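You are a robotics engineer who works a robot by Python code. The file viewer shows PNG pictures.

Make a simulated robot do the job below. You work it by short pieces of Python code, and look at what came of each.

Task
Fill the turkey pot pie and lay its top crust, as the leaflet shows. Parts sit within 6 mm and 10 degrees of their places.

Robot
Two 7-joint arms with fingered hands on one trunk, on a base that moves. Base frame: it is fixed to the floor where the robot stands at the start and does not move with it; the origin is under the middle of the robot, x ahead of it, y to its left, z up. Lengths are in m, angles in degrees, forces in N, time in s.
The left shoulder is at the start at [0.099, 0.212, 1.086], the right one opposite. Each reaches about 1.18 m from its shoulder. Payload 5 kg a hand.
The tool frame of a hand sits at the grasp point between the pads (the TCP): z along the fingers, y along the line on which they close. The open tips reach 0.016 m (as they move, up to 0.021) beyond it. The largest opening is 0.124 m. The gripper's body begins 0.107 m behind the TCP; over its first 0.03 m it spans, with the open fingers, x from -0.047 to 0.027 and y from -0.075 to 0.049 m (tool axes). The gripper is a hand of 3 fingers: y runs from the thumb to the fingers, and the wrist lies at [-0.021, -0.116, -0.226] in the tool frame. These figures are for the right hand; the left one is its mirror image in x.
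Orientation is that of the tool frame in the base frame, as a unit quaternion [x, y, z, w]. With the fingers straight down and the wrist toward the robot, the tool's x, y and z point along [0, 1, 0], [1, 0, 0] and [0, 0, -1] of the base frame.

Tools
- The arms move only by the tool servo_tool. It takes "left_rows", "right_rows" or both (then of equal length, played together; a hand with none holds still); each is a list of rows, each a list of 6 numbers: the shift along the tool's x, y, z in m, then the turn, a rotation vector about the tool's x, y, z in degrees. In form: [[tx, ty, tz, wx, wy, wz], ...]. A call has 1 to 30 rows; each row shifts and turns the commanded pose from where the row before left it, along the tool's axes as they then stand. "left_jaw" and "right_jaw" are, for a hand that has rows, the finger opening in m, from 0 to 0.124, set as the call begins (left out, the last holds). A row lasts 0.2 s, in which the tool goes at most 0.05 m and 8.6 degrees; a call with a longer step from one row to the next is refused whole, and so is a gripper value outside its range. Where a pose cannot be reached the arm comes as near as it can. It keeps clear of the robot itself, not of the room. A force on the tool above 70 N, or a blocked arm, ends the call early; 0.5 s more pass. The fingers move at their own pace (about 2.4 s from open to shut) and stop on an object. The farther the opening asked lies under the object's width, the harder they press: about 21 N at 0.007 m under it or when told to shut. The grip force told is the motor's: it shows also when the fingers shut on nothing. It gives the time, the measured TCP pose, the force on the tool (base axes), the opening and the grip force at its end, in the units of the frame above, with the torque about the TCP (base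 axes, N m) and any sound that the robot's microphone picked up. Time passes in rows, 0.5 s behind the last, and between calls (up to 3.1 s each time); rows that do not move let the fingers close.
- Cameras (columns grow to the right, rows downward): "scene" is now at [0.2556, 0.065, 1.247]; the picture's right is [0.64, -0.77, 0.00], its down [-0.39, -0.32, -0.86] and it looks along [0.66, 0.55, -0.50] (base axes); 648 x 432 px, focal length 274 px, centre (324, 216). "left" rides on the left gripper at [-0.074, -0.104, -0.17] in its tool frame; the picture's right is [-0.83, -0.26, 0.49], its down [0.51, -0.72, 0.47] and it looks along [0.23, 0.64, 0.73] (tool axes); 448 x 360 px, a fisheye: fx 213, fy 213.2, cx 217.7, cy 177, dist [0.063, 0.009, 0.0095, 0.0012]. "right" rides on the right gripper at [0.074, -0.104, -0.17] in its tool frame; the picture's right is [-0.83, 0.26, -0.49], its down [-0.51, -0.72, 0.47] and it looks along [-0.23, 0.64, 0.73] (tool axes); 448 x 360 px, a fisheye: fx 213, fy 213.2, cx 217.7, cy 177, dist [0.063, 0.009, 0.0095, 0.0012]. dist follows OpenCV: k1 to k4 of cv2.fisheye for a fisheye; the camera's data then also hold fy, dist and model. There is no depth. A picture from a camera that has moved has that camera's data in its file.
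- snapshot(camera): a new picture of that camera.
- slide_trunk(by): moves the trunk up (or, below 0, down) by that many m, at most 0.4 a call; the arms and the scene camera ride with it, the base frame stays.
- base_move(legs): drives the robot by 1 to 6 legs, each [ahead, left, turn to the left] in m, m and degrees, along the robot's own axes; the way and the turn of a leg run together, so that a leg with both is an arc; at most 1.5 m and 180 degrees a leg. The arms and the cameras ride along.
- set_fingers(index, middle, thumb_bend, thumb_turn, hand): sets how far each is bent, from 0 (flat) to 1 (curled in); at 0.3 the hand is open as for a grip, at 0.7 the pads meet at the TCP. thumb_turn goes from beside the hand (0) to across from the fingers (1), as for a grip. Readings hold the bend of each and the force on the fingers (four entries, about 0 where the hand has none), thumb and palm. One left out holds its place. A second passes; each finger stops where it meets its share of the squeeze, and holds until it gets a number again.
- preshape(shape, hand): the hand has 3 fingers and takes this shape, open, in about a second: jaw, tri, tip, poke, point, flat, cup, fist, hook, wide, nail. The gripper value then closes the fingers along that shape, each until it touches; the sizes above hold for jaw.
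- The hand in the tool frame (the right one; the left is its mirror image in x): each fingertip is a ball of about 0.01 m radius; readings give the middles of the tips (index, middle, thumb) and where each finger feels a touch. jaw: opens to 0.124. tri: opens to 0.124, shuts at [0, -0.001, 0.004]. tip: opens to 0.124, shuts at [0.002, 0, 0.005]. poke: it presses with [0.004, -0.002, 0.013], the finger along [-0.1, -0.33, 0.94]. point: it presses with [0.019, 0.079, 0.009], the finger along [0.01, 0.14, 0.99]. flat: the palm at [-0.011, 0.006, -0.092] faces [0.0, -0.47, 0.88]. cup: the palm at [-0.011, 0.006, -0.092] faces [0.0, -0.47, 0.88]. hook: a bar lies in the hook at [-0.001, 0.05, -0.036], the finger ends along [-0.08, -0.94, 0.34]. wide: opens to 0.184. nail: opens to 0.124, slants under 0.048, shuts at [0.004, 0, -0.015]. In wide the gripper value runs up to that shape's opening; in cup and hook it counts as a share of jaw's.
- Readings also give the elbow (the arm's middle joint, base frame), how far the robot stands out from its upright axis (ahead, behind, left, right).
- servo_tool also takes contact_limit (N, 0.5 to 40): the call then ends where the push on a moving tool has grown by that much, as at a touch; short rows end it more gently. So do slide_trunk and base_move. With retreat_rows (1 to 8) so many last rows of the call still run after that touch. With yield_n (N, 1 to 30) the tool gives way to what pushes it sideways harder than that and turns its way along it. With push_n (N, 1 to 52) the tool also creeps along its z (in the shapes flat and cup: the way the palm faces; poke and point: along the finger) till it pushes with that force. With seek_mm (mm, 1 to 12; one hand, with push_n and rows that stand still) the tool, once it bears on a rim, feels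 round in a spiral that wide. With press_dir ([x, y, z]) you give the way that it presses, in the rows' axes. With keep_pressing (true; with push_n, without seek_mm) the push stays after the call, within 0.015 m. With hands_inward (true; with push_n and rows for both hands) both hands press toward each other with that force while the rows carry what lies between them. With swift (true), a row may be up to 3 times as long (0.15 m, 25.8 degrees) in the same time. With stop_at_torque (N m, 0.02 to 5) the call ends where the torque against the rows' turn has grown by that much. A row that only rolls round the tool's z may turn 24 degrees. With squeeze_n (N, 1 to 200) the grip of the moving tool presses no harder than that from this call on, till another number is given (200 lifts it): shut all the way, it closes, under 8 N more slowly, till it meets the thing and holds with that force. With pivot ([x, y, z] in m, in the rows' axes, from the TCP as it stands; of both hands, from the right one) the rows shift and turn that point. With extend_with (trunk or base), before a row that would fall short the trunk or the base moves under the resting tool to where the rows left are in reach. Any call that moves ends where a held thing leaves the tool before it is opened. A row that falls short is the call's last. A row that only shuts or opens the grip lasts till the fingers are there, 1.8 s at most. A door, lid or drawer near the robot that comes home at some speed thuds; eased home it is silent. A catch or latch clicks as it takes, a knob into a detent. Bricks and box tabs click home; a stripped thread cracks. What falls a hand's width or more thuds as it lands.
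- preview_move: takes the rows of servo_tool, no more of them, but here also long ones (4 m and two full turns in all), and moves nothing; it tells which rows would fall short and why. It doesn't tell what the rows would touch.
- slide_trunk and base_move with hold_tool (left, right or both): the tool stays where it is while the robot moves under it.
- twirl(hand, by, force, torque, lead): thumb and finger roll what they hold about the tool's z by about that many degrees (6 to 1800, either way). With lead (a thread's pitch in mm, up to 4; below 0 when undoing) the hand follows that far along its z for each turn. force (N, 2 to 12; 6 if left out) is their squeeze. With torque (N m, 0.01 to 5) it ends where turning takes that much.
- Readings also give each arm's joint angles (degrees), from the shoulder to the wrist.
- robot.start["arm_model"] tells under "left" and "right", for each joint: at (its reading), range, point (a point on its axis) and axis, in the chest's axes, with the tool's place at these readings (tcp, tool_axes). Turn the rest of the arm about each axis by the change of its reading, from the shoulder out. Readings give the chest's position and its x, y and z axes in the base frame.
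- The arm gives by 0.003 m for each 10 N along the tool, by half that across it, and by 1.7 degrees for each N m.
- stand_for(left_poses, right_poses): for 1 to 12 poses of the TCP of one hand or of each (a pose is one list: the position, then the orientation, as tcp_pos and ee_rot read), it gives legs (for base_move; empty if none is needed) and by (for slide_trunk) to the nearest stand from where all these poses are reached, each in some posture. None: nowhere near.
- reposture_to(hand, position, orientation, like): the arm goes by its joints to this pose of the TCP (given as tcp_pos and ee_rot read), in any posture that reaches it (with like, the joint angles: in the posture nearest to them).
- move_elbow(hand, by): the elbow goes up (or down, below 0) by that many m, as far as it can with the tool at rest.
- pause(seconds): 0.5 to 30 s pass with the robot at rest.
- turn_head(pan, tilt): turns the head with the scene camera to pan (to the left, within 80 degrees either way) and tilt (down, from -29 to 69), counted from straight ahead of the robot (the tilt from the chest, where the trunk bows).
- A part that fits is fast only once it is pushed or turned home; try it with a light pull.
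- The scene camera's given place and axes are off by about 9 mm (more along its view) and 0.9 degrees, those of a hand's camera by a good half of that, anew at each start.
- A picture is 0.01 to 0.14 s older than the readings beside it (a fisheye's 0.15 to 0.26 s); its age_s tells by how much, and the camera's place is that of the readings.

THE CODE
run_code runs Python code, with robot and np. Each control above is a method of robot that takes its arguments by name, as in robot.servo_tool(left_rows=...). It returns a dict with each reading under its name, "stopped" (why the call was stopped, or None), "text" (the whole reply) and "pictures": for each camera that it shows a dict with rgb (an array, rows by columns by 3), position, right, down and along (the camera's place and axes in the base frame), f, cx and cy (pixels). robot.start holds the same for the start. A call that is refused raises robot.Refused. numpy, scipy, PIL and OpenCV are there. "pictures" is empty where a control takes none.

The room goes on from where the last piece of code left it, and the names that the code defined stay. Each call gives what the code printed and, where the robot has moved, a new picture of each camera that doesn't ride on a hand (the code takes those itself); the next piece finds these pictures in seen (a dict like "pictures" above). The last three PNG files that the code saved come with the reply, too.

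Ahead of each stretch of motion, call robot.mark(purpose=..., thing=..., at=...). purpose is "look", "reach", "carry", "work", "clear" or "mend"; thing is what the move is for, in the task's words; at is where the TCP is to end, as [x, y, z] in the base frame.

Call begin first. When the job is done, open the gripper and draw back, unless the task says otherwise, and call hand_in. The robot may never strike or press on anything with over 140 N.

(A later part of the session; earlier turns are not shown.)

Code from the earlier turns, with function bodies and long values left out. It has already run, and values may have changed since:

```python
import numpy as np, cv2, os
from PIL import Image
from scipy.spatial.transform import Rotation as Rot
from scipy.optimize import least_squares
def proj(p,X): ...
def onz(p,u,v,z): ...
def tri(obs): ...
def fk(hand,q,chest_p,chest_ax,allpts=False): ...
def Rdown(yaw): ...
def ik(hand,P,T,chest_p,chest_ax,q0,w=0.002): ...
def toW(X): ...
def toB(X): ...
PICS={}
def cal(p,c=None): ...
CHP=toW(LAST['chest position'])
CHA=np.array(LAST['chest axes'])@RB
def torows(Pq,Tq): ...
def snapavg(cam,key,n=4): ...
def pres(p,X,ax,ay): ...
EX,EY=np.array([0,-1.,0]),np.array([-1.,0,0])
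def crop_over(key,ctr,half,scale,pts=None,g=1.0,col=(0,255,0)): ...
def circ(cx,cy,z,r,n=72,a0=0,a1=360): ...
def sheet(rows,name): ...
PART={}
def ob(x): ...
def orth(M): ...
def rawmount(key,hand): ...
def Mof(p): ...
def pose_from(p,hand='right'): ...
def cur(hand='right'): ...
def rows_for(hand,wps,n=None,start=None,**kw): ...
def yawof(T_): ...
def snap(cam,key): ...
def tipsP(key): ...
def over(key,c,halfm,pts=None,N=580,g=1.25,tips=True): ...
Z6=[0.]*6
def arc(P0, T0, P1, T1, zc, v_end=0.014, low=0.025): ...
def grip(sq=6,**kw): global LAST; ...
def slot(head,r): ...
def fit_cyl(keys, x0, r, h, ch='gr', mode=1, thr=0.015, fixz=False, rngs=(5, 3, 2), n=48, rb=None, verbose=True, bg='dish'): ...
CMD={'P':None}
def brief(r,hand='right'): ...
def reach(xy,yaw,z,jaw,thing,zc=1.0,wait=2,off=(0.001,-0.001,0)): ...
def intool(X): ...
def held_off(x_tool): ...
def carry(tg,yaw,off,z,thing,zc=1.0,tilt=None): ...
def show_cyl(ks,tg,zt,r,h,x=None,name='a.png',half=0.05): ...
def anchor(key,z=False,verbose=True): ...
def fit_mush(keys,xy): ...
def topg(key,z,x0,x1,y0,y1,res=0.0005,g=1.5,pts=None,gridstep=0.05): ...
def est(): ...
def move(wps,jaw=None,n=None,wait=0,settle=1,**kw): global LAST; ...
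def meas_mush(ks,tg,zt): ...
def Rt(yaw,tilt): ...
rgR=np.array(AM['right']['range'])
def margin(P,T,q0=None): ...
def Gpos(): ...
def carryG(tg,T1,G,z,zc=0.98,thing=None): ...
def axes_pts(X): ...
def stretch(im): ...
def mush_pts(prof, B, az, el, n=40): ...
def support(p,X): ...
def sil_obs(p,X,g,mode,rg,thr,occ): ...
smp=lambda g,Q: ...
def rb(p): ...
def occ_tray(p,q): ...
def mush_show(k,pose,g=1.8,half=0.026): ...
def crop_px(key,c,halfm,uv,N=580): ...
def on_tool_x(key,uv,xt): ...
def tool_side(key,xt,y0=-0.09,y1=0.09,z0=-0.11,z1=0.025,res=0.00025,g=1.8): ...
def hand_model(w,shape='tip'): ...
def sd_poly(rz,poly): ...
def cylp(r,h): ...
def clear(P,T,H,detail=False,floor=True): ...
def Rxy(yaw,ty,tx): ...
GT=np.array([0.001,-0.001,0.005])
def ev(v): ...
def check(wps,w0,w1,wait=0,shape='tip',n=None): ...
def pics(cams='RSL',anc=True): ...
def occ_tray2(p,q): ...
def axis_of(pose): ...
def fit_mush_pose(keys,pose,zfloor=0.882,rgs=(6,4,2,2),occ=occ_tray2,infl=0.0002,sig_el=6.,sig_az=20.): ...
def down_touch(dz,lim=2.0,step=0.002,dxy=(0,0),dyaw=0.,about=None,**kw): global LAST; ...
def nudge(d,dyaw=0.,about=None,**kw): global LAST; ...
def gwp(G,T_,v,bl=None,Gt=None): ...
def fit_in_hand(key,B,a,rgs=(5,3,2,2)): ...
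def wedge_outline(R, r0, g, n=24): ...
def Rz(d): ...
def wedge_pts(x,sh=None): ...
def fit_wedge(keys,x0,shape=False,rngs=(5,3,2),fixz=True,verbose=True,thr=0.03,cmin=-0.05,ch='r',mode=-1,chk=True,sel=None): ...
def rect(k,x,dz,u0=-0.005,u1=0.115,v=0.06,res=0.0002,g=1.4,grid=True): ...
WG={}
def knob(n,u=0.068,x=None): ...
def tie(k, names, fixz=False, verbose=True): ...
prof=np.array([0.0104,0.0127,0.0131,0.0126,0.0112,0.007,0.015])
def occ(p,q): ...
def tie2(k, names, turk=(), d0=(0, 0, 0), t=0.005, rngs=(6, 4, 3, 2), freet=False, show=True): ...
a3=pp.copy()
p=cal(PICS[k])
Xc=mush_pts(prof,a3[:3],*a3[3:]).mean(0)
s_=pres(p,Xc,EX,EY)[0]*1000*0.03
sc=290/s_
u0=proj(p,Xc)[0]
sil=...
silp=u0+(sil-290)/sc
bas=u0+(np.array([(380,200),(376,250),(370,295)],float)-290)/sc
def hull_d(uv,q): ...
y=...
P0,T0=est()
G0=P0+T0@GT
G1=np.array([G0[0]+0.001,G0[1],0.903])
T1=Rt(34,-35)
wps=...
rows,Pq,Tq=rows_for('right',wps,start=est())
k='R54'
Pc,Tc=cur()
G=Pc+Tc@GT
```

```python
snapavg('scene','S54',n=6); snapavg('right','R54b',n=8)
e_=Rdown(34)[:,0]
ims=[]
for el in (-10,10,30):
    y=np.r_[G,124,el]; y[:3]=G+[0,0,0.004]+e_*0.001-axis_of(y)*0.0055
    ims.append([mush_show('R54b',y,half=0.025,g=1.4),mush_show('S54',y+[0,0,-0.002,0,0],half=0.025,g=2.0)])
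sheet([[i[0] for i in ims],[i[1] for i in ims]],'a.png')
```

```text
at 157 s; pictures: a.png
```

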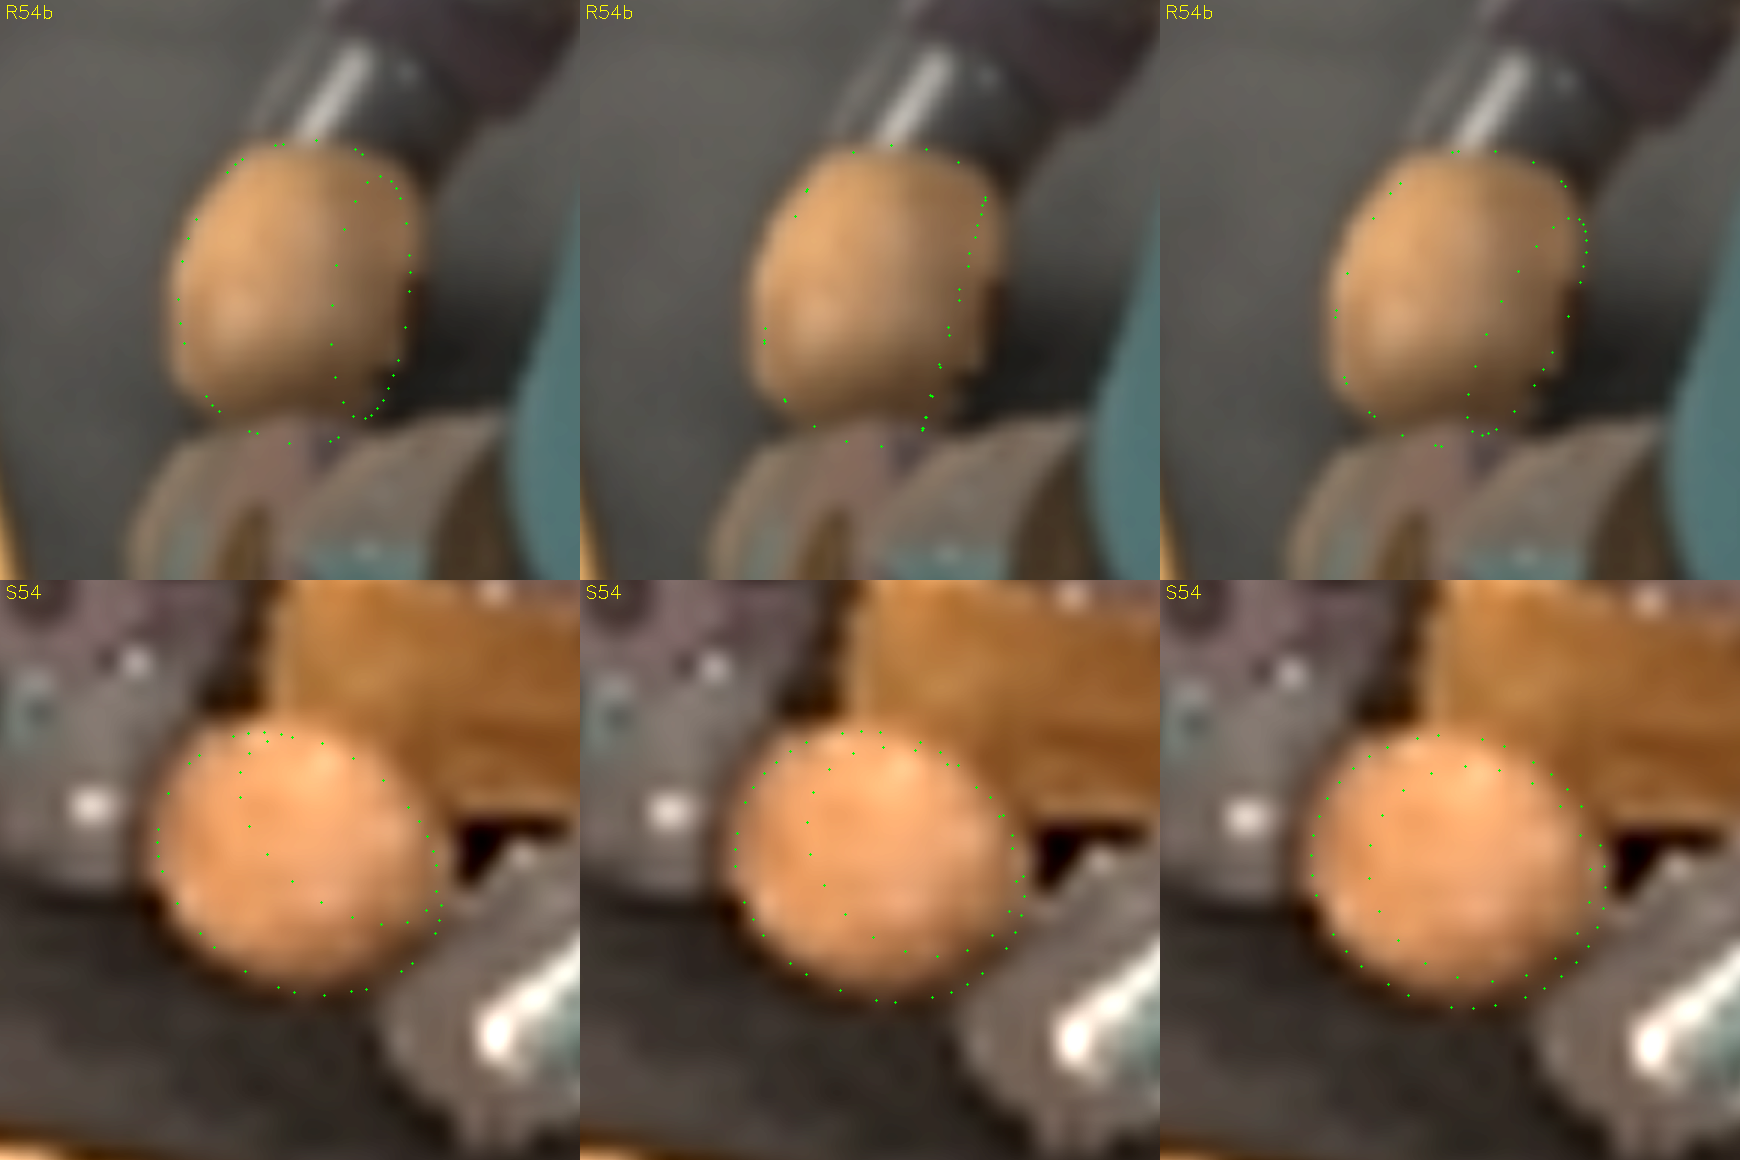

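```python
down_touch(0.011,lim=1.5,step=0.002)
LAST=robot.servo_tool(right_rows=[Z6],right_jaw=0.029); brief(LAST)
snapavg('right','R55',n=6); snapavg('scene','S55',n=6); Pc,Tc=cur(); G=Pc+Tc@GT; print(G.round(4))
y=np.r_[G,124,0]; y[:3]=G+[0,0,0.002]+e_*0.001-axis_of(y)*0.0055
sheet([[mush_show('R55',y,half=0.03,g=1.4),mush_show('S55',y+[0,0,-0.002,0,0],half=0.03,g=2.0)]],'a.png')
```

```text
t 158.1 stop stopped in row 6 (right hand): the force on the tool changed P [ 0.7327 -0.3271  0.9011] rd [ 0.7327 -0.3286  0.9005] yaw 34.3 F [-0.3 -0.5  0.7] w 0.0209 ff [2.5, 0.0, 0.0, 0.0, 2.7, 0.0] q [86, 63, -57, 87, 118, -63, -13]
    ['right_fingertips: [[0.002, 0.0192, 0.0059], [-0.0115, -0.005, -0.0624], [0.0008, -0.0217, 0.0031]]', 'right_touch: [[0.0026, 0.0119, 0.0027], -, [0.0008, -0.0149, 0.0027]]']
t 159.5 stop  P [ 0.7327 -0.3271  0.9012] rd [ 0.7327 -0.3286  0.9005] yaw 34.3 F [ 0.7 -1.1  0.8] w 0.0289 ff [0.0, 0.0, 0.0, 0.0, 0.5, 0.0] q [86, 63, -57, 87, 118, -63, -13]
    ['right_mean force: [0.14, -0.08, 0.11]', 'right_fingertips: [[0.0019, 0.0239, 0.0053], [-0.0115, -0.005, -0.0624], [0.0006, -0.0268, 0.0026]]', 'right_touch: [-, -, [-0.0074, -0.028, 0.0151]]']
[ 0.7298 -0.3246  0.8977]
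at 160 s; pictures: scene, a.png
```

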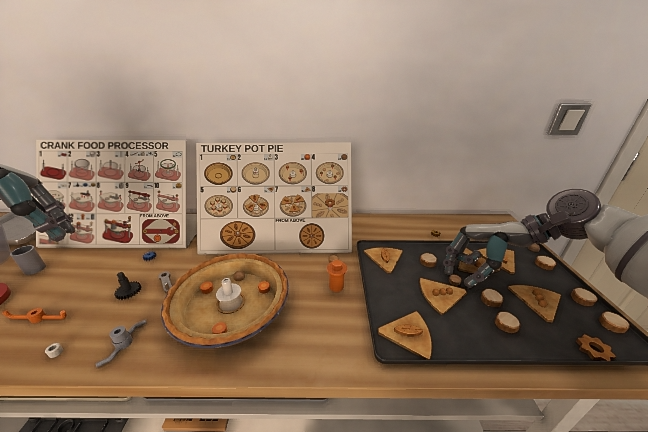

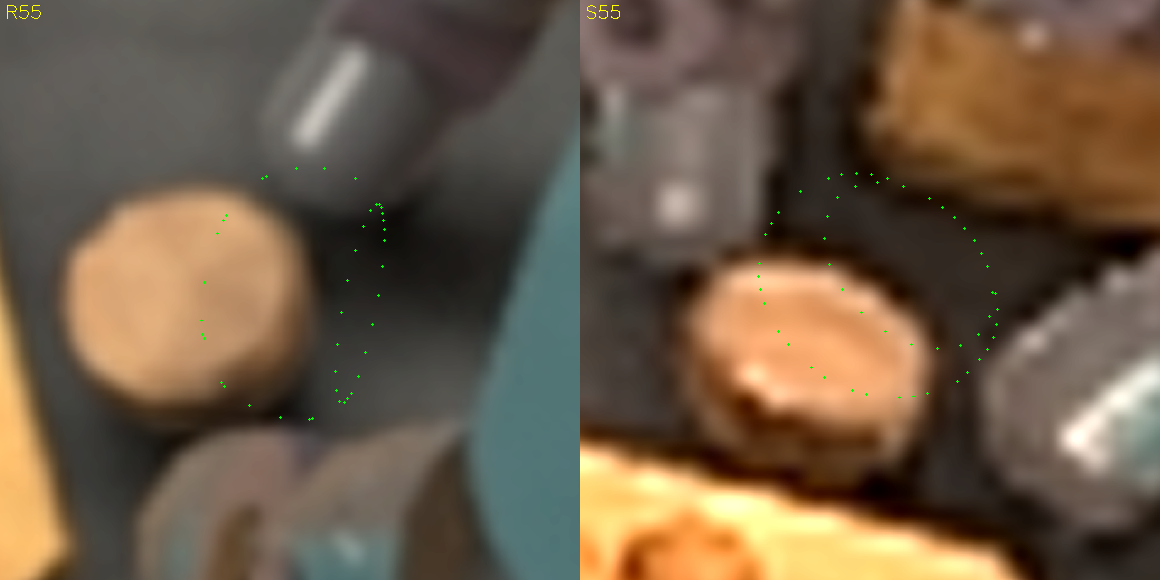

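```python
snapavg('right','R56',n=8); snapavg('scene','S56',n=8)
d=tie2('R56',['BD','LC'],t=0.006); d2=tie2('S56',['BD','LA'],t=0.006,rngs=(3,2,2))
c0=tri([(cal(PICS['R56t']),*(proj(cal(PICS['R55']),mush_pts(prof,y[:3],*y[3:]).mean(0))[0]+(np.array([190,302])-290)/(290/(pres(cal(PICS['R55']),G,EX,EY)[0]*30)))),(cal(PICS['S56t']),*(proj(cal(PICS['S55']),mush_pts(prof,y[:3],*y[3:]).mean(0)-[0,0,0.002])[0]+(np.array([805-580,372])-290)/(290/(pres(cal(PICS['S55']),G,EX,EY)[0]*30))))]); print(c0)
c0=c0[0]
ims=[]
for el in (-90,-70,-50):
    y2=np.r_[c0,124,el]; y2[:3]=c0-axis_of(y2)*0.007
    ims.append([mush_show('R56t',y2,half=0.025,g=1.4),mush_show('S56t',y2,half=0.025,g=2.0)])
sheet([[i[0] for i in ims],[i[1] for i in ims]],'a.png')
```

```text
R56 shift mm [-1.1  0.4  1.3] t 6.0 [(76, 0.76), (76, 0.38)]
S56 shift mm [-3.9  2.   3.2] t 6.0 [(67, 0.56), (74, 0.25)]
(array([ 0.7225, -0.3129,  0.8912]), [array([-0.1,  0.4]), array([-0.1, -0.2])])
at 160 s; pictures: a.png
```

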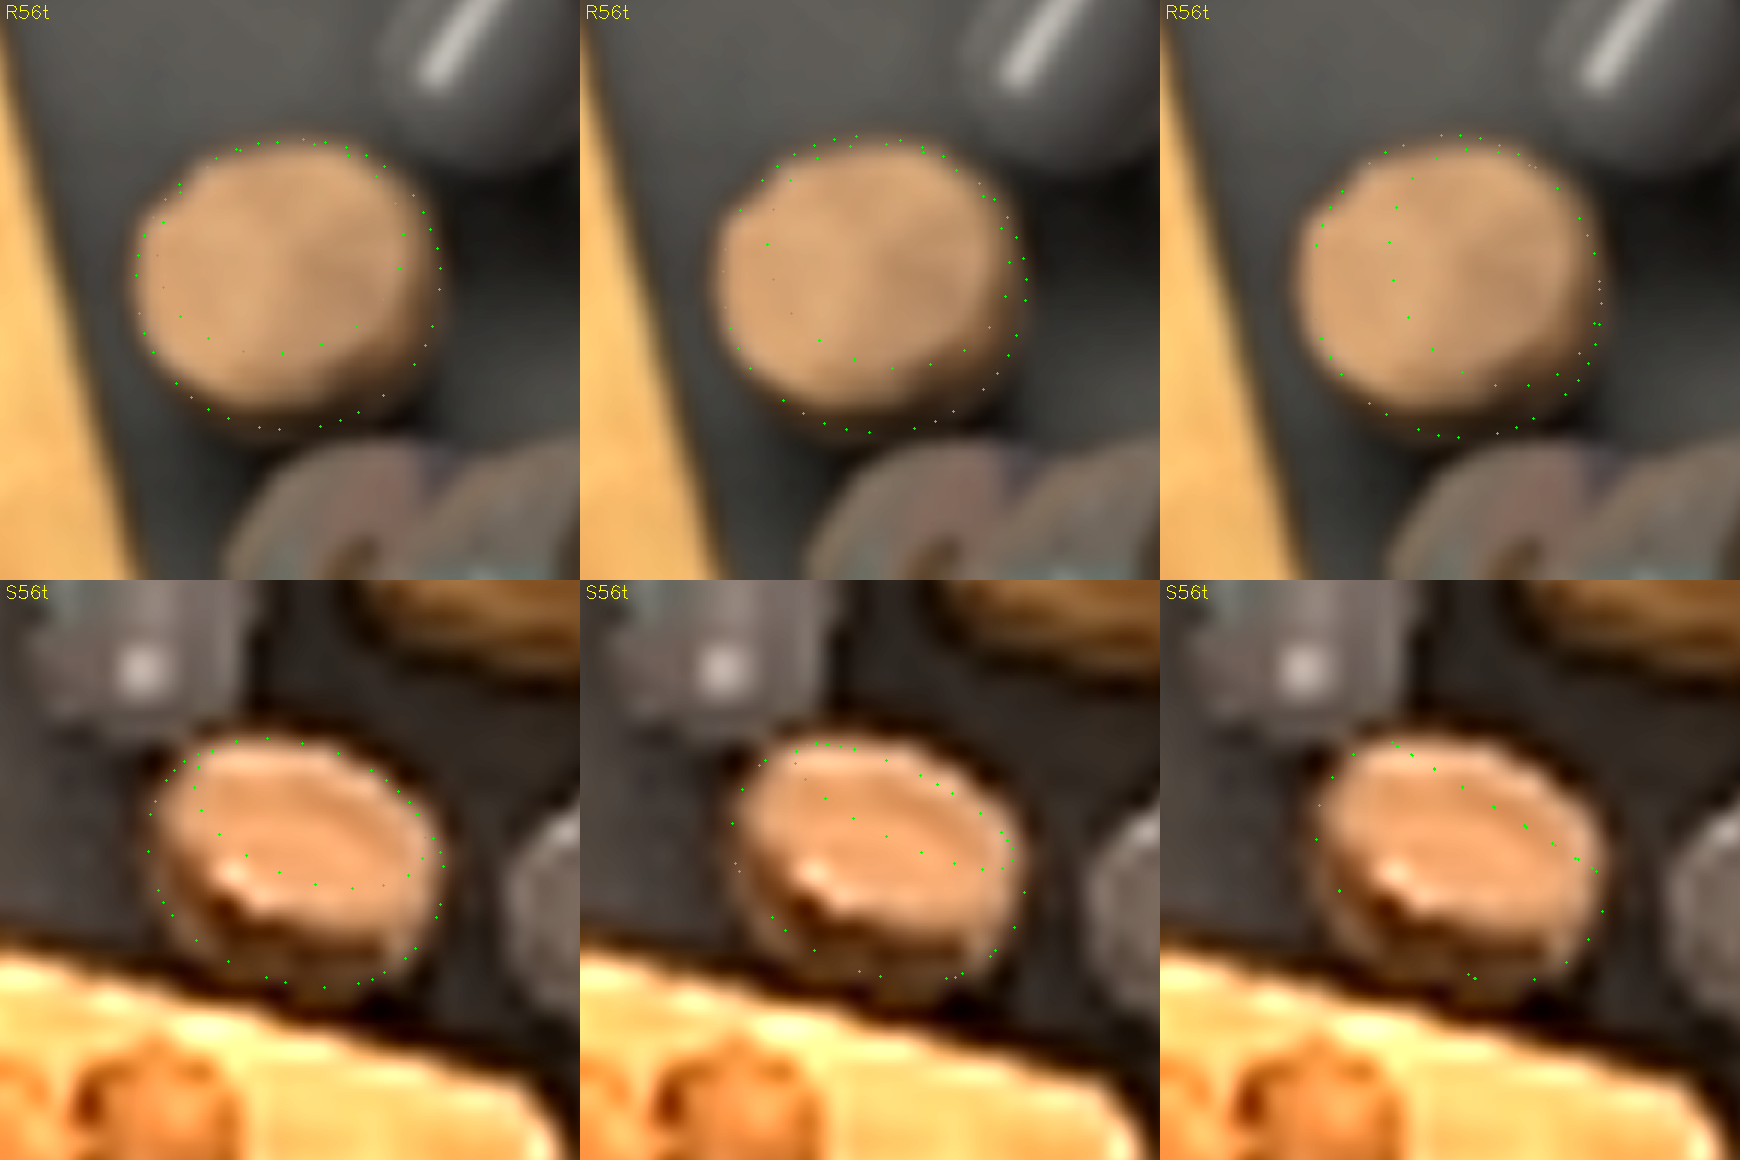

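```python
XU=np.array([0.7214,-0.3125,0.8963])
for yaw,ty in [(62,53),(55,53),(62,50)]: print(yaw,ty,margin(*gwp(XU,Rt(yaw,ty),0)[:2]))
for yaw in (-5,5,15): print(yaw,margin(*gwp(np.r_[knob('LA',0.06),0.91],Rt(yaw,-70),0)[:2]))
P0,T0=est(); G0=P0+T0@GT; T1=Rt(60,52); G1=XU+[0,0,0.007]
wps=[gwp(G0+[0,0,0.008],T0,0.012,0.0001)]
for f_ in np.arange(1,10)/10: wps.append(gwp(np.r_[G0[:2]+(G1-G0)[:2]*min(1,f_*1.3),0.906+0.011*min(1,f_*4)],Rt(34+26*min(1,f_*1.1),-35+87*f_),0.03,0.0001))
wps+=[gwp(G1+[0,0,0.008],T1,0.03,0.0001),gwp(G1,T1,0.008)]
rows,Pq,Tq=rows_for('right',wps,start=est()); print(len(rows),np.array([P_+T_@GT for P_,T_ in zip(Pq,Tq)]).round(4)[:,2])
print(robot.preview_move(right_rows=rows)['text'])
```

```text
62 53 (17, [77, 72, -62, 127, 22, -43, -4])
55 53 (16, [78, 70, -63, 128, 17, -52, 2])
62 50 (18, [73, 72, -56, 126, 28, -44, -9])
-5 (16, [21, 46, -2, 128, 76, -37, 49])
5 (21, [101, 78, -101, 123, 24, 10, 121])
15 (27, [108, 75, -107, 117, 2, 21, 141])
16 [0.8974 0.9056 0.9075 0.9108 0.9144 0.9164 0.917  0.917  0.917  0.917  0.917  0.917  0.917  0.9158 0.9127 0.9104 0.9033]
every row is in reach
right fingertips at the last pose, as now bent (base frame): [[0.772, 0.525, 0.902], [0.725, 0.5, 0.955], [0.766, 0.474, 0.904]]
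at 160 s; pictures: scene
```

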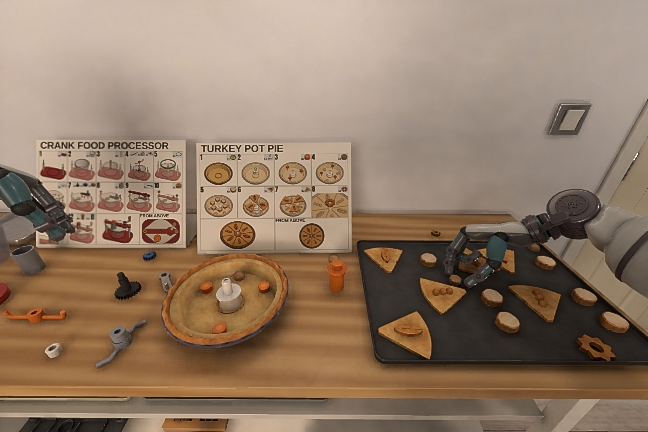

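```python
robot.mark(purpose='mend',thing='mushroom',at=toB(XU-T1@GT).tolist())
move(wps)
snapavg('right','R57',n=6); snapavg('scene','S57',n=4); k='R57'; Pc,Tc=cur(); G=Pc+Tc@GT; print(G.round(4))
d=tie2(k,['BD'],t=0.006)
y2=np.r_[0.7225,-0.3129,0.8978,124,-90]
pts=np.vstack([wedge_pts(WG[n])[0] for n in ['BD','LA','LC','BE','BF']]+[circ(*PART[n],24) for n in ['T1','T2','T3']])
Image.fromarray(np.hstack([crop_over(k+'t',(200,180),180,2.4,pts,g=1.4),cv2.resize(mush_show(k+'t',y2,half=0.04),(864,864))])).save('a.png')
```

```text
rows 17 t 163.2 stop  P [ 0.7182 -0.3088  0.9078] rd [ 0.7186 -0.3101  0.9059] yaw 59.9 F [-0.1 -0.5  0.1] w 0.029 ff [0.0, 0.0, 0.0, 0.0, 0.1, 0.0] q [80, 72, -64, 127, 23, -45, -3]
    ['right_fingertips: [[0.0015, 0.0238, 0.0052], [-0.0124, -0.0044, -0.0566], [-0.0005, -0.025, 0.0031]]']
    err mm [-0.8  1.1  0.6] deg [ 0.15 -0.04 -0.11]
[ 0.7206 -0.3114  0.9039]
R57 shift mm [ 0.1 -1.6  4. ] t 6.0 [(66, 0.34)]
at 163 s; pictures: scene, a.png
```

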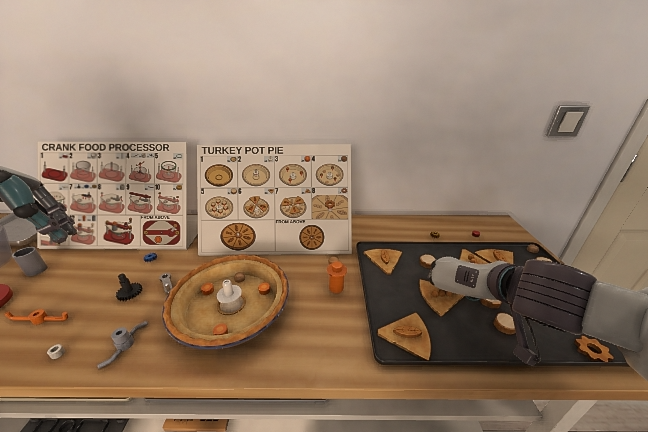

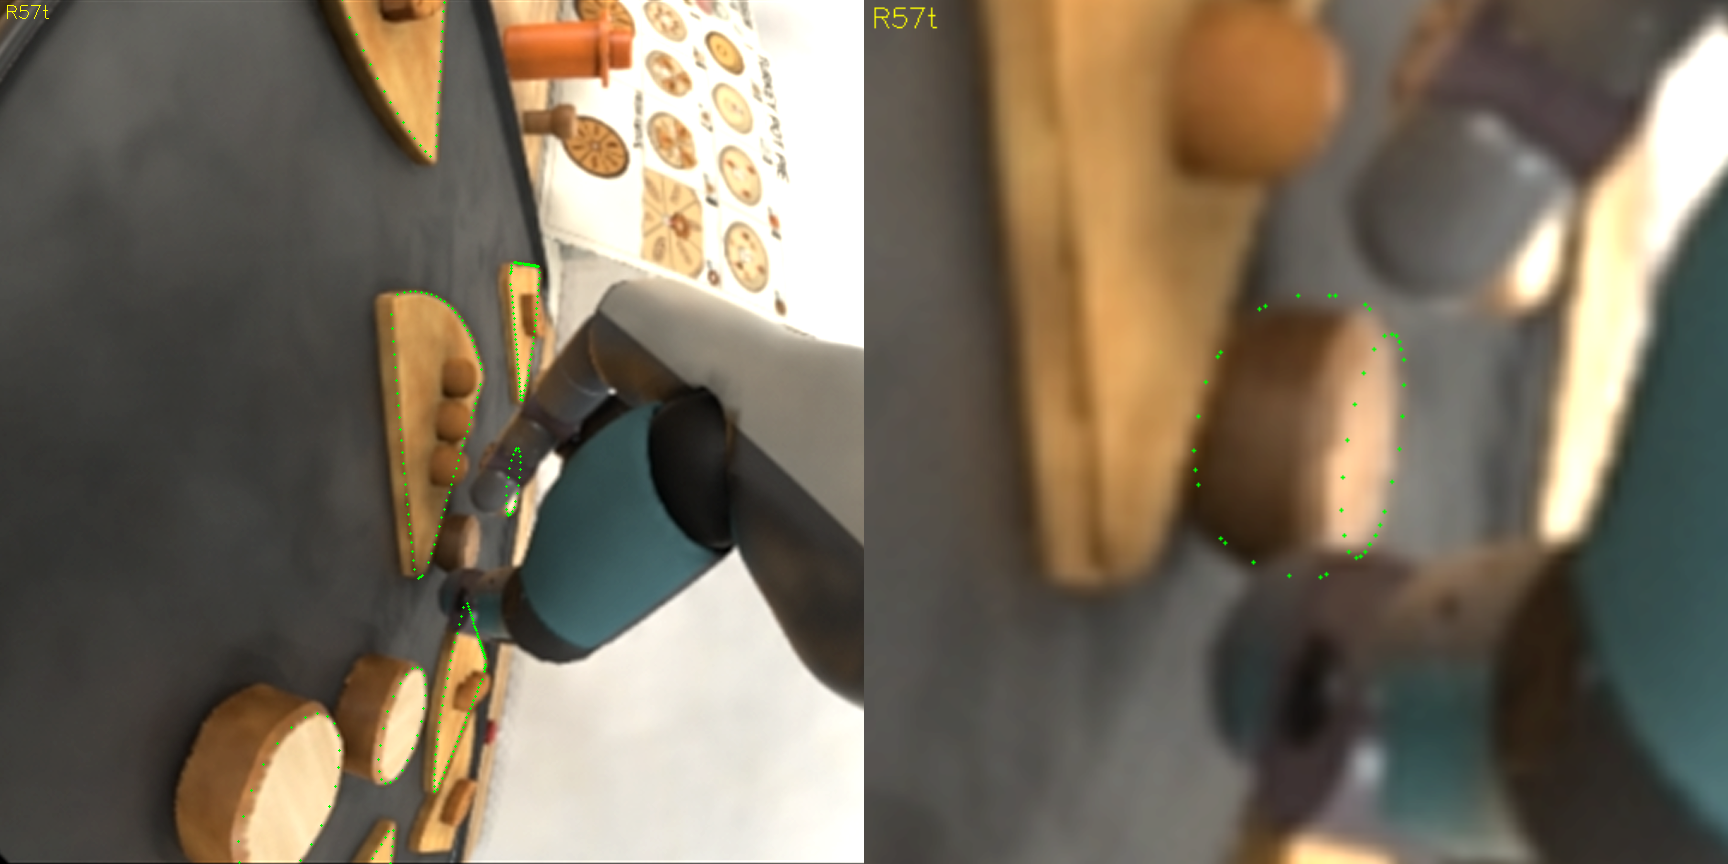

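```python
down_touch(0.008,lim=1.5,step=0.002,dxy=(0.002,-0.003))
grip(2.5)
snapavg('right','R58',n=6); k='R58'
f=np.array(LAST['right_fingertips']); Gt=(f[0]+f[2])/2; Pc,Tc=cur(); G=Pc+Tc@Gt; print('Gt',Gt,'G',G.round(4))
d=tie2(k,['BD'],t=0.006,d0=(0,-.0016,.004))
y3=np.r_[G+[0,0,0.0052],150,-90]
sheet([[mush_show(k,y3,half=0.03),over(k,G,0.03,np.linspace(G-Tc[:,1]*0.02,G+Tc[:,1]*0.02,21),g=1.8)]],'a.png')
```

```text
t 164.4 stop  P [ 0.7211 -0.3118  0.8982] rd [ 0.7224 -0.3146  0.8989] yaw 59.9 F [-0.1 -0.   0.6] w 0.029 ff [0.1, 0.0, 0.1, 0.0, 0.0, 0.0] q [79, 72, -64, 126, 22, -44, -2]
    ['right_fingertips: [[0.0015, 0.0238, 0.0052], [-0.0124, -0.0044, -0.0566], [-0.0005, -0.025, 0.0031]]']
t 165.4 stop  P [ 0.721  -0.3114  0.8986] rd [ 0.7222 -0.3143  0.8994] yaw 59.9 F [-0.8  0.9  1.3] w 0.0177 ff [3.9, 0.1, 0.0, 0.1, 2.7, 0.1] q [79, 72, -64, 126, 22, -44, -2]
    ['right_mean force: [-0.07, 0.23, 0.76]', 'right_fingertips: [[0.0023, 0.0203, 0.0054], [-0.0125, -0.005, -0.0596], [0.0, -0.0219, 0.0039]]', 'right_touch: [[0.0035, 0.0154, 0.0085], -, [0.0001, -0.0131, 0.0042]]']
Gt [ 0.0011 -0.0008  0.0046] G [ 0.7231 -0.3136  0.8948]
R58 shift mm [ 1.2 -0.3  1.9] t 6.0 [(60, 0.24)]
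at 165 s; pictures: scene, a.png
```

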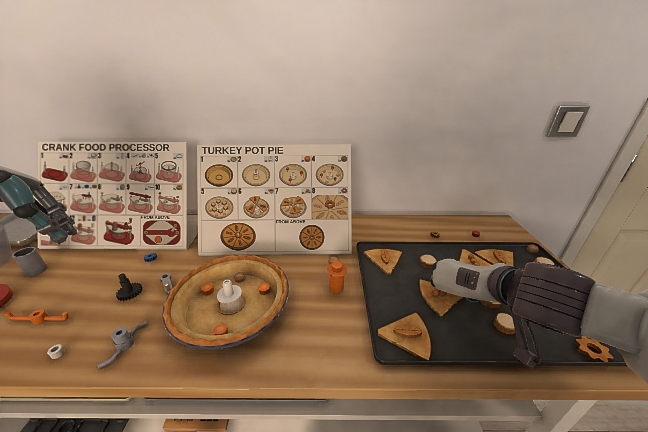

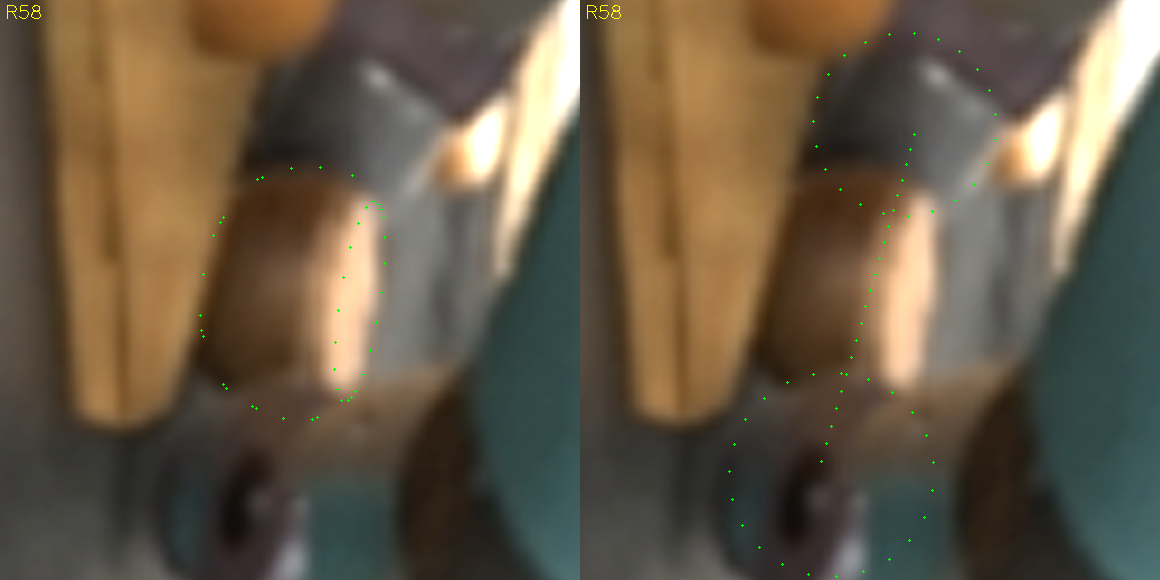

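```python
p=cal(PICS['S57']); print('table edge',[onz(p,u,v,0.879).round(3) for u,v in [(100,387),(400,390),(600,392)]])
print('elbow now',toW(np.array(LAST['right_elbow'])).round(3), LAST['right_joint angles'])
print(rgR)
```

```text
table edge [array([0.495, 0.365, 0.879]), array([ 0.485, -0.127,  0.879]), array([ 0.479, -0.452,  0.879])]
elbow now [ 0.223 -0.658  1.091] [79.3, 72.2, -64.2, 126.5, 22.0, -44.4, -2.4]
[[ -66.  170.]
 [ -23.  147.]
 [-147.  147.]
 [   2.  144.]
 [-164.  164.]
 [-115.  115.]
 [-172.  172.]]
at 165 s; pictures: none, as the robot has not moved
```

```python
from scipy.spatial.transform import Slerp
def swing(G0,T0,G1,T1,zc,n=12,v=0.046,via=None):
    sl=Slerp([0,1],Rot.from_matrix([T0,T1])); w=[gwp(G0+[0,0,0.008],T0,0.012,0.0001)]
    for f_ in np.arange(1,n)/n:
        s=f_*f_*(3-2*f_); z=zc-(zc-G0[2]-0.008)*max(0,1-f_*4)**2-(zc-G1[2]-0.004)*max(0,1-(1-f_)*5)**2
        w.append(gwp(np.r_[G0[:2]+(G1-G0)[:2]*s,z],sl(f_).as_matrix(),v,0.0001))
    return w+[gwp(G1+[0,0,0.004],T1,0.02,0.0001),gwp(G1,T1,0.01)]
P0,T0=est(); G0=P0+T0@GT
for yaw,ty in [(3,-70),(12,-70)]:
    G1=np.r_[knob('LA',0.060),0.919]; T1=Rt(yaw,ty); wps=swing(G0,T0,G1,T1,0.932)
    rows,Pq,Tq=rows_for('right',wps,start=est()); q=np.array(LAST['right_joint angles'])
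    print(yaw,len(rows)); print(robot.preview_move(right_rows=rows)['text'])
    for i,(P_,T_) in enumerate(zip(Pq,Tq)):
        q,e=ik('right',P_,T_,CHP,CHA,q,w=0.05); pts=fk('right',q,CHP,CHA,True)[2]
        H=hand_model(0.02); X=H[:,:3]@T_.T+P_
        if i%3==0 or i==len(Pq)-1: print(i,(P_+T_@GT).round(3),q.round().astype(int),'elbow',pts[3].round(2),'wrist',pts[5].round(3),'low',(X[:,2]-H[:,3]).min().round(3))
```

```text
3 20
every row is in reach
right fingertips at the last pose, as now bent (base frame): [[0.6, 0.594, 0.919], [0.609, 0.523, 0.929], [0.564, 0.572, 0.918]]
0 [ 0.723 -0.315  0.895] [ 79  72 -64 126  22 -44  -2] elbow [ 0.22 -0.66  1.1 ] wrist [ 0.521 -0.331  1.055] low 0.886
3 [ 0.721 -0.312  0.919] [ 82  73 -62 126  35 -44  -1] elbow [ 0.22 -0.66  1.11] wrist [ 0.532 -0.344  1.093] low 0.908
6 [ 0.701 -0.289  0.932] [ 84  74 -60 124  54 -42   6] elbow [ 0.22 -0.66  1.12] wrist [ 0.544 -0.364  1.124] low 0.917
9 [ 0.668 -0.251  0.932] [ 82  76 -58 124  67 -38  16] elbow [ 0.21 -0.67  1.12] wrist [ 0.54  -0.375  1.12 ] low 0.915
12 [ 0.632 -0.21   0.932] [ 77  77 -58 125  78 -30  27] elbow [ 0.19 -0.67  1.12] wrist [ 0.525 -0.38   1.095] low 0.915
15 [ 0.603 -0.176  0.932] [ 72  78 -58 126  89 -19  34] elbow [ 0.18 -0.67  1.12] wrist [ 0.505 -0.382  1.052] low 0.918
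18 [ 0.588 -0.158  0.926] [ 57  77 -50 125 115 -11  23] elbow [ 0.16 -0.67  1.09] wrist [ 0.487 -0.386  0.997] low 0.915
20 [ 0.587 -0.157  0.919] [ 49  75 -42 124 122 -11  18] elbow [ 0.15 -0.67  1.07] wrist [ 0.484 -0.387  0.977] low 0.909
12 20
every row is in reach
right fingertips at the last pose, as now bent (base frame): [[0.598, 0.597, 0.919], [0.618, 0.528, 0.929], [0.566, 0.569, 0.918]]
0 [ 0.723 -0.315  0.895] [ 79  72 -64 126  22 -44  -2] elbow [ 0.22 -0.66  1.1 ] wrist [ 0.521 -0.331  1.055] low 0.886
3 [ 0.721 -0.312  0.919] [ 83  73 -63 126  36 -44  -3] elbow [ 0.22 -0.66  1.11] wrist [ 0.534 -0.344  1.095] low 0.908
6 [ 0.701 -0.289  0.932] [ 85  74 -60 123  58 -44   1] elbow [ 0.22 -0.66  1.12] wrist [ 0.552 -0.365  1.13 ] low 0.918
9 [ 0.668 -0.251  0.932] [ 84  74 -59 122  75 -41   8] elbow [ 0.22 -0.66  1.12] wrist [ 0.556 -0.378  1.128] low 0.916
12 [ 0.632 -0.21   0.932] [ 80  75 -58 122  90 -35  14] elbow [ 0.21 -0.67  1.12] wrist [ 0.549 -0.386  1.102] low 0.916
15 [ 0.603 -0.175  0.932] [ 73  76 -57 122 108 -27  14] elbow [ 0.19 -0.67  1.11] wrist [ 0.536 -0.391  1.058] low 0.918
18 [ 0.588 -0.158  0.926] [ 59  74 -48 120 130 -23   6] elbow [ 0.18 -0.66  1.07] wrist [ 0.524 -0.398  0.997] low 0.915
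20 [ 0.587 -0.157  0.919] [ 53  72 -43 119 134 -23   5] elbow [ 0.17 -0.66  1.05] wrist [ 0.521 -0.4    0.977] low 0.909
at 165 s; pictures: scene
```

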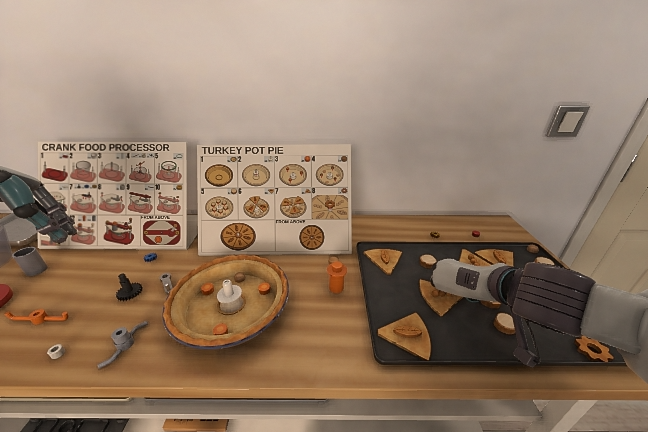

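```python
G1=np.r_[knob('LA',0.060)+[-0.001,0],0.919]; T1=Rt(10,-70); wps=swing(G0,T0,G1,T1,0.932)
robot.mark(purpose='mend',thing='mushroom',at=toB(G1-[0,0,0.008]-T1@GT).tolist())
move(wps)
snapavg('right','R59',n=6); snapavg('scene','S59',n=6); k='R59'
f=np.array(LAST['right_fingertips']); Gt=(f[0]+f[2])/2; Pc,Tc=cur(); G=Pc+Tc@Gt; print('Gt',Gt,'G',G.round(4))
d=tie2(k,['LA'],t=0.006); d2=tie2('S59',['LA','BD'],t=0.006,rngs=(3,2,2))
y3=np.r_[G,100,32]; y3[:3]=G-axis_of(y3)*0.0045; y4=y3.copy(); y4[:3]-=d
sheet([[mush_show(k,y3,half=0.03,g=1.3),over(k+'t',G,0.07,wedge_pts(WG['LA'])[0],g=1.3),mush_show('S59t',y4,half=0.04,g=1.6)]],'a.png')
```

```text
rows 21 t 170.0 stop  P [ 0.5873 -0.1621  0.9182] rd [ 0.5866 -0.1629  0.9196] yaw 10.1 F [0.  0.1 0.6] w 0.0168 ff [2.9, 0.1, 0.0, 0.0, 2.9, 0.1] q [58, 75, -51, 120, 140, -19, 0]
    ['right_fingertips: [[0.0023, 0.0203, 0.0054], [-0.0117, -0.005, -0.062], [0.0007, -0.0225, 0.0044]]', 'right_touch: [[0.0018, 0.0126, 0.0048], -, [-0.0011, -0.0139, 0.0038]]']
    err mm [-0.1 -0.4 -1.5] deg [-0.2  -0.04  0.07]
Gt [ 0.0015 -0.0011  0.0049] G [ 0.5853 -0.1573  0.918 ]
R59 shift mm [-2.7 -0.4  1.9] t 6.0 [(23, 0.23)]
S59 shift mm [-5.1  2.5  4.7] t 6.0 [(50, 0.18), (27, 0.87)]
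at 170 s; pictures: scene, a.png
```

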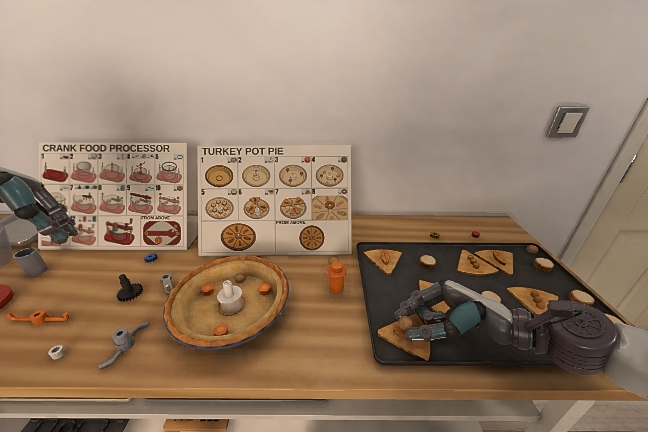

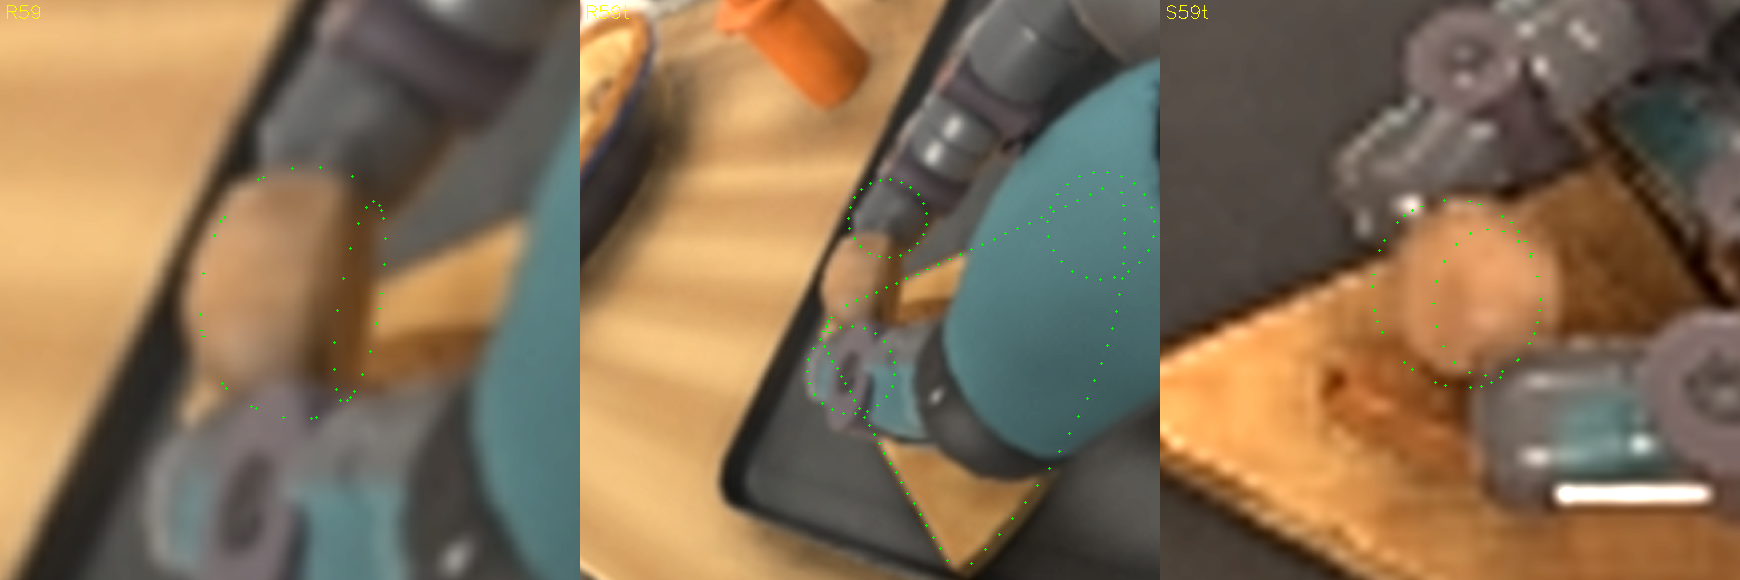

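```python
down_touch(0.011,lim=1.5,step=0.002,dxy=(-0.002,0))
snapavg('right','R60',n=6); snapavg('scene','S60',n=6); k='R60'
f=np.array(LAST['right_fingertips']); Gt=(f[0]+f[2])/2; Pc,Tc=cur(); G=Pc+Tc@Gt; print('Gt',Gt,'G',G.round(4))
d=tie2(k,['LA'],t=0.006,d0=d); d2=tie2('S60',['LA'],t=0.006,rngs=(3,2,2))
def leaf_pts(x,dz=0.010,n=14):
    u=np.linspace(0.042,0.094,n); v=0.0105*np.sin(np.pi*np.clip((u-0.042)/0.052,0,1))**0.75
    return np.vstack([np.c_[u,v,0*u+dz],np.c_[u,-v,0*u+dz]])@Rz(x[3]).T+x[:3]
y3=np.r_[G,100,32]; y3[:3]=G-axis_of(y3)*0.0035
kp=np.vstack([wedge_pts(WG['LA'])[0],leaf_pts(WG['LA'])])
sheet([[mush_show(k,y3,half=0.03,g=1.3),over(k+'t',G,0.05,kp,g=1.3,tips=False),over('S60t',G,0.06,kp,g=1.6,tips=False)]],'a.png')
```

```text
t 171.9 stop stopped in row 6 (right hand): the force on the tool changed P [ 0.5859 -0.1628  0.911 ] rd [ 0.5849 -0.1641  0.9118] yaw 10.0 F [-0.3  0.6  0.6] w 0.0165 ff [2.3, 0.1, 0.1, 0.0, 2.3, 0.0] q [57, 74, -50, 120, 140, -19, -1]
    ['right_fingertips: [[0.002, 0.0189, 0.0067], [-0.012, -0.0047, -0.063], [-0.0005, -0.0217, 0.0048]]', 'right_touch: [[0.0015, 0.0115, 0.0044], -, [0.0011, -0.0132, 0.004]]']
Gt [ 0.0008 -0.0014  0.0057] G [ 0.5836 -0.1575  0.9097]
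R60 shift mm [-2.4 -3.   4.5] t 6.0 [(23, 0.16)]
S60 shift mm [-6.   2.7  5.8] t 6.0 [(44, 0.29)]
at 172 s; pictures: scene, a.png
```

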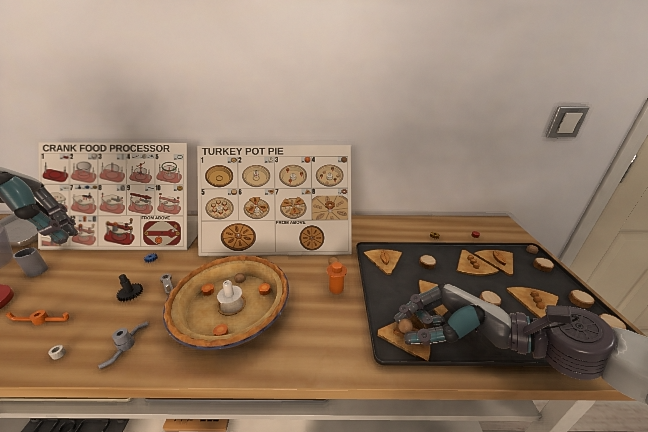

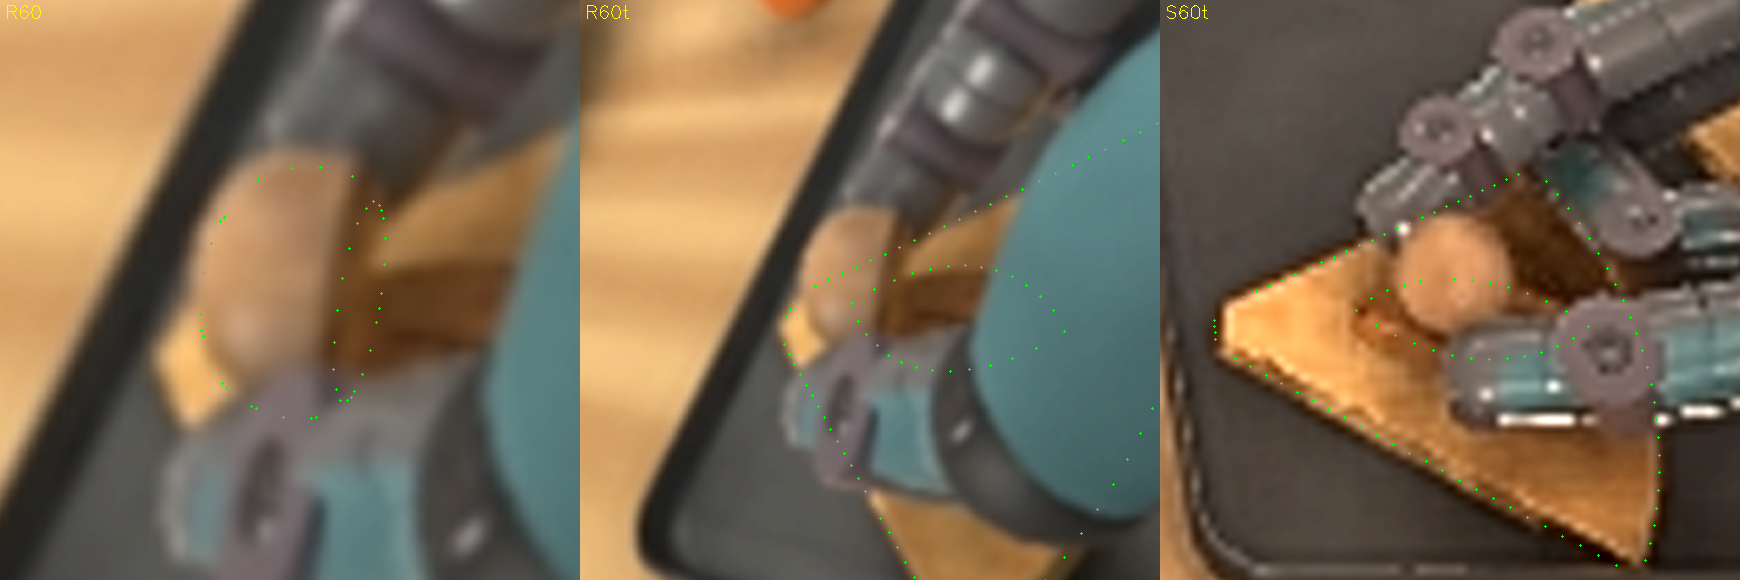

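```python
def crop2px(key,c,half,xy,N=580):
    p=cal(PICS[key]); s=pres(p,np.array(c,float),EX,EY)[0]*1000*half
    return proj(p,np.array(c,float))[0]+(np.array(xy,float)-N/2)*s/(N/2)
def inwedge(X,x): return Rz(x[3]).T@(np.array(X)-x[:3])
uS=crop2px('S60t',G,0.06,(292,273)); 
for h in (0.012,0.0135): print('scene',inwedge(onz(cal(PICS['S60t']),*uS,0.897+h),WG['LA']).round(4))
uR=crop2px('R60t',G,0.05,(852-580,278))
for h in (0.012,0.0135): print('hand',inwedge(onz(cal(PICS['R60t']),*uR,0.897+h),WG['LA']).round(4))
X,e=tri([(cal(PICS['S60t']),*uS),(cal(PICS['R60t']),*uR)]); print('tri',inwedge(X,WG['LA']).round(4),e)
```

```text
scene [0.0623 0.0023 0.022 ]
scene [0.0618 0.0011 0.0235]
hand [ 0.0538 -0.0007  0.022 ]
hand [ 0.0557 -0.0014  0.0235]
tri [ 0.0606 -0.0029  0.0277] [array([0.1, 0.3]), array([-0.1, -0.5])]
at 172 s; pictures: none, as the robot has not moved
```

```python
P0,T0=est(); dv=np.array([np.cos(np.radians(-100)),np.sin(np.radians(-100)),0])
Pq=[P0,P0+dv*0.002-[0,0,0.0003],P0+dv*0.004-[0,0,0.0008]]
LAST=robot.servo_tool(right_rows=torows(Pq,[T0]*3)); brief(LAST); CMD['P']=Pq[-1]; CMD['T']=T0
snap('right','R61a')
LAST=robot.servo_tool(right_rows=[Z6],right_jaw=0.030); brief(LAST)
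snapavg('right','R61',n=6); snapavg('scene','S61',n=6); k='R61'
Pc,Tc=cur(); G=Pc+Tc@GT; print('G',G.round(4))
d=tie2(k,['LA'],t=0.006,d0=d); d2=tie2('S61',['LA'],t=0.006,rngs=(3,2,2))
sheet([[over('R61a',G,0.05,None,g=1.3,tips=False),over(k+'t',G,0.05,kp,g=1.3,tips=False),over('S61t',G,0.06,kp,g=1.6,tips=False)]],'a.png')
```

```text
t 172.6 stop  P [ 0.5837 -0.1659  0.9114] rd [ 0.5837 -0.1674  0.9114] yaw 10.0 F [-0.4  0.8  0. ] w 0.0165 ff [2.3, 0.0, 0.1, 0.1, 2.3, 0.1] q [56, 74, -49, 120, 142, -19, -2]
    ['right_fingertips: [[0.002, 0.0189, 0.0067], [-0.012, -0.0047, -0.063], [-0.0005, -0.0217, 0.0048]]', 'right_touch: [[0.0021, 0.0125, 0.0042], -, [0.0013, -0.0127, 0.0032]]']
t 174.2 stop  P [ 0.5836 -0.1658  0.9112] rd [ 0.5836 -0.1672  0.9112] yaw 10.0 F [ 0.1 -0.5  1. ] w 0.0323 ff [0.1, 0.0, 0.0, 0.0, 0.0, 0.0] q [56, 74, -49, 120, 142, -19, -2]
    ['right_mean force: [0.23, -0.13, 0.06]', 'right_fingertips: [[0.0012, 0.025, 0.0053], [-0.013, -0.005, -0.0576], [0.0002, -0.0265, 0.0029]]']
G [ 0.5818 -0.161   0.9104]
R61 shift mm [-3.6 -1.2  4. ] t 6.0 [(32, 0.16)]
S61 shift mm [-6.5  3.   6.6] t 6.0 [(40, 0.12)]
at 174 s; pictures: scene, a.png
```

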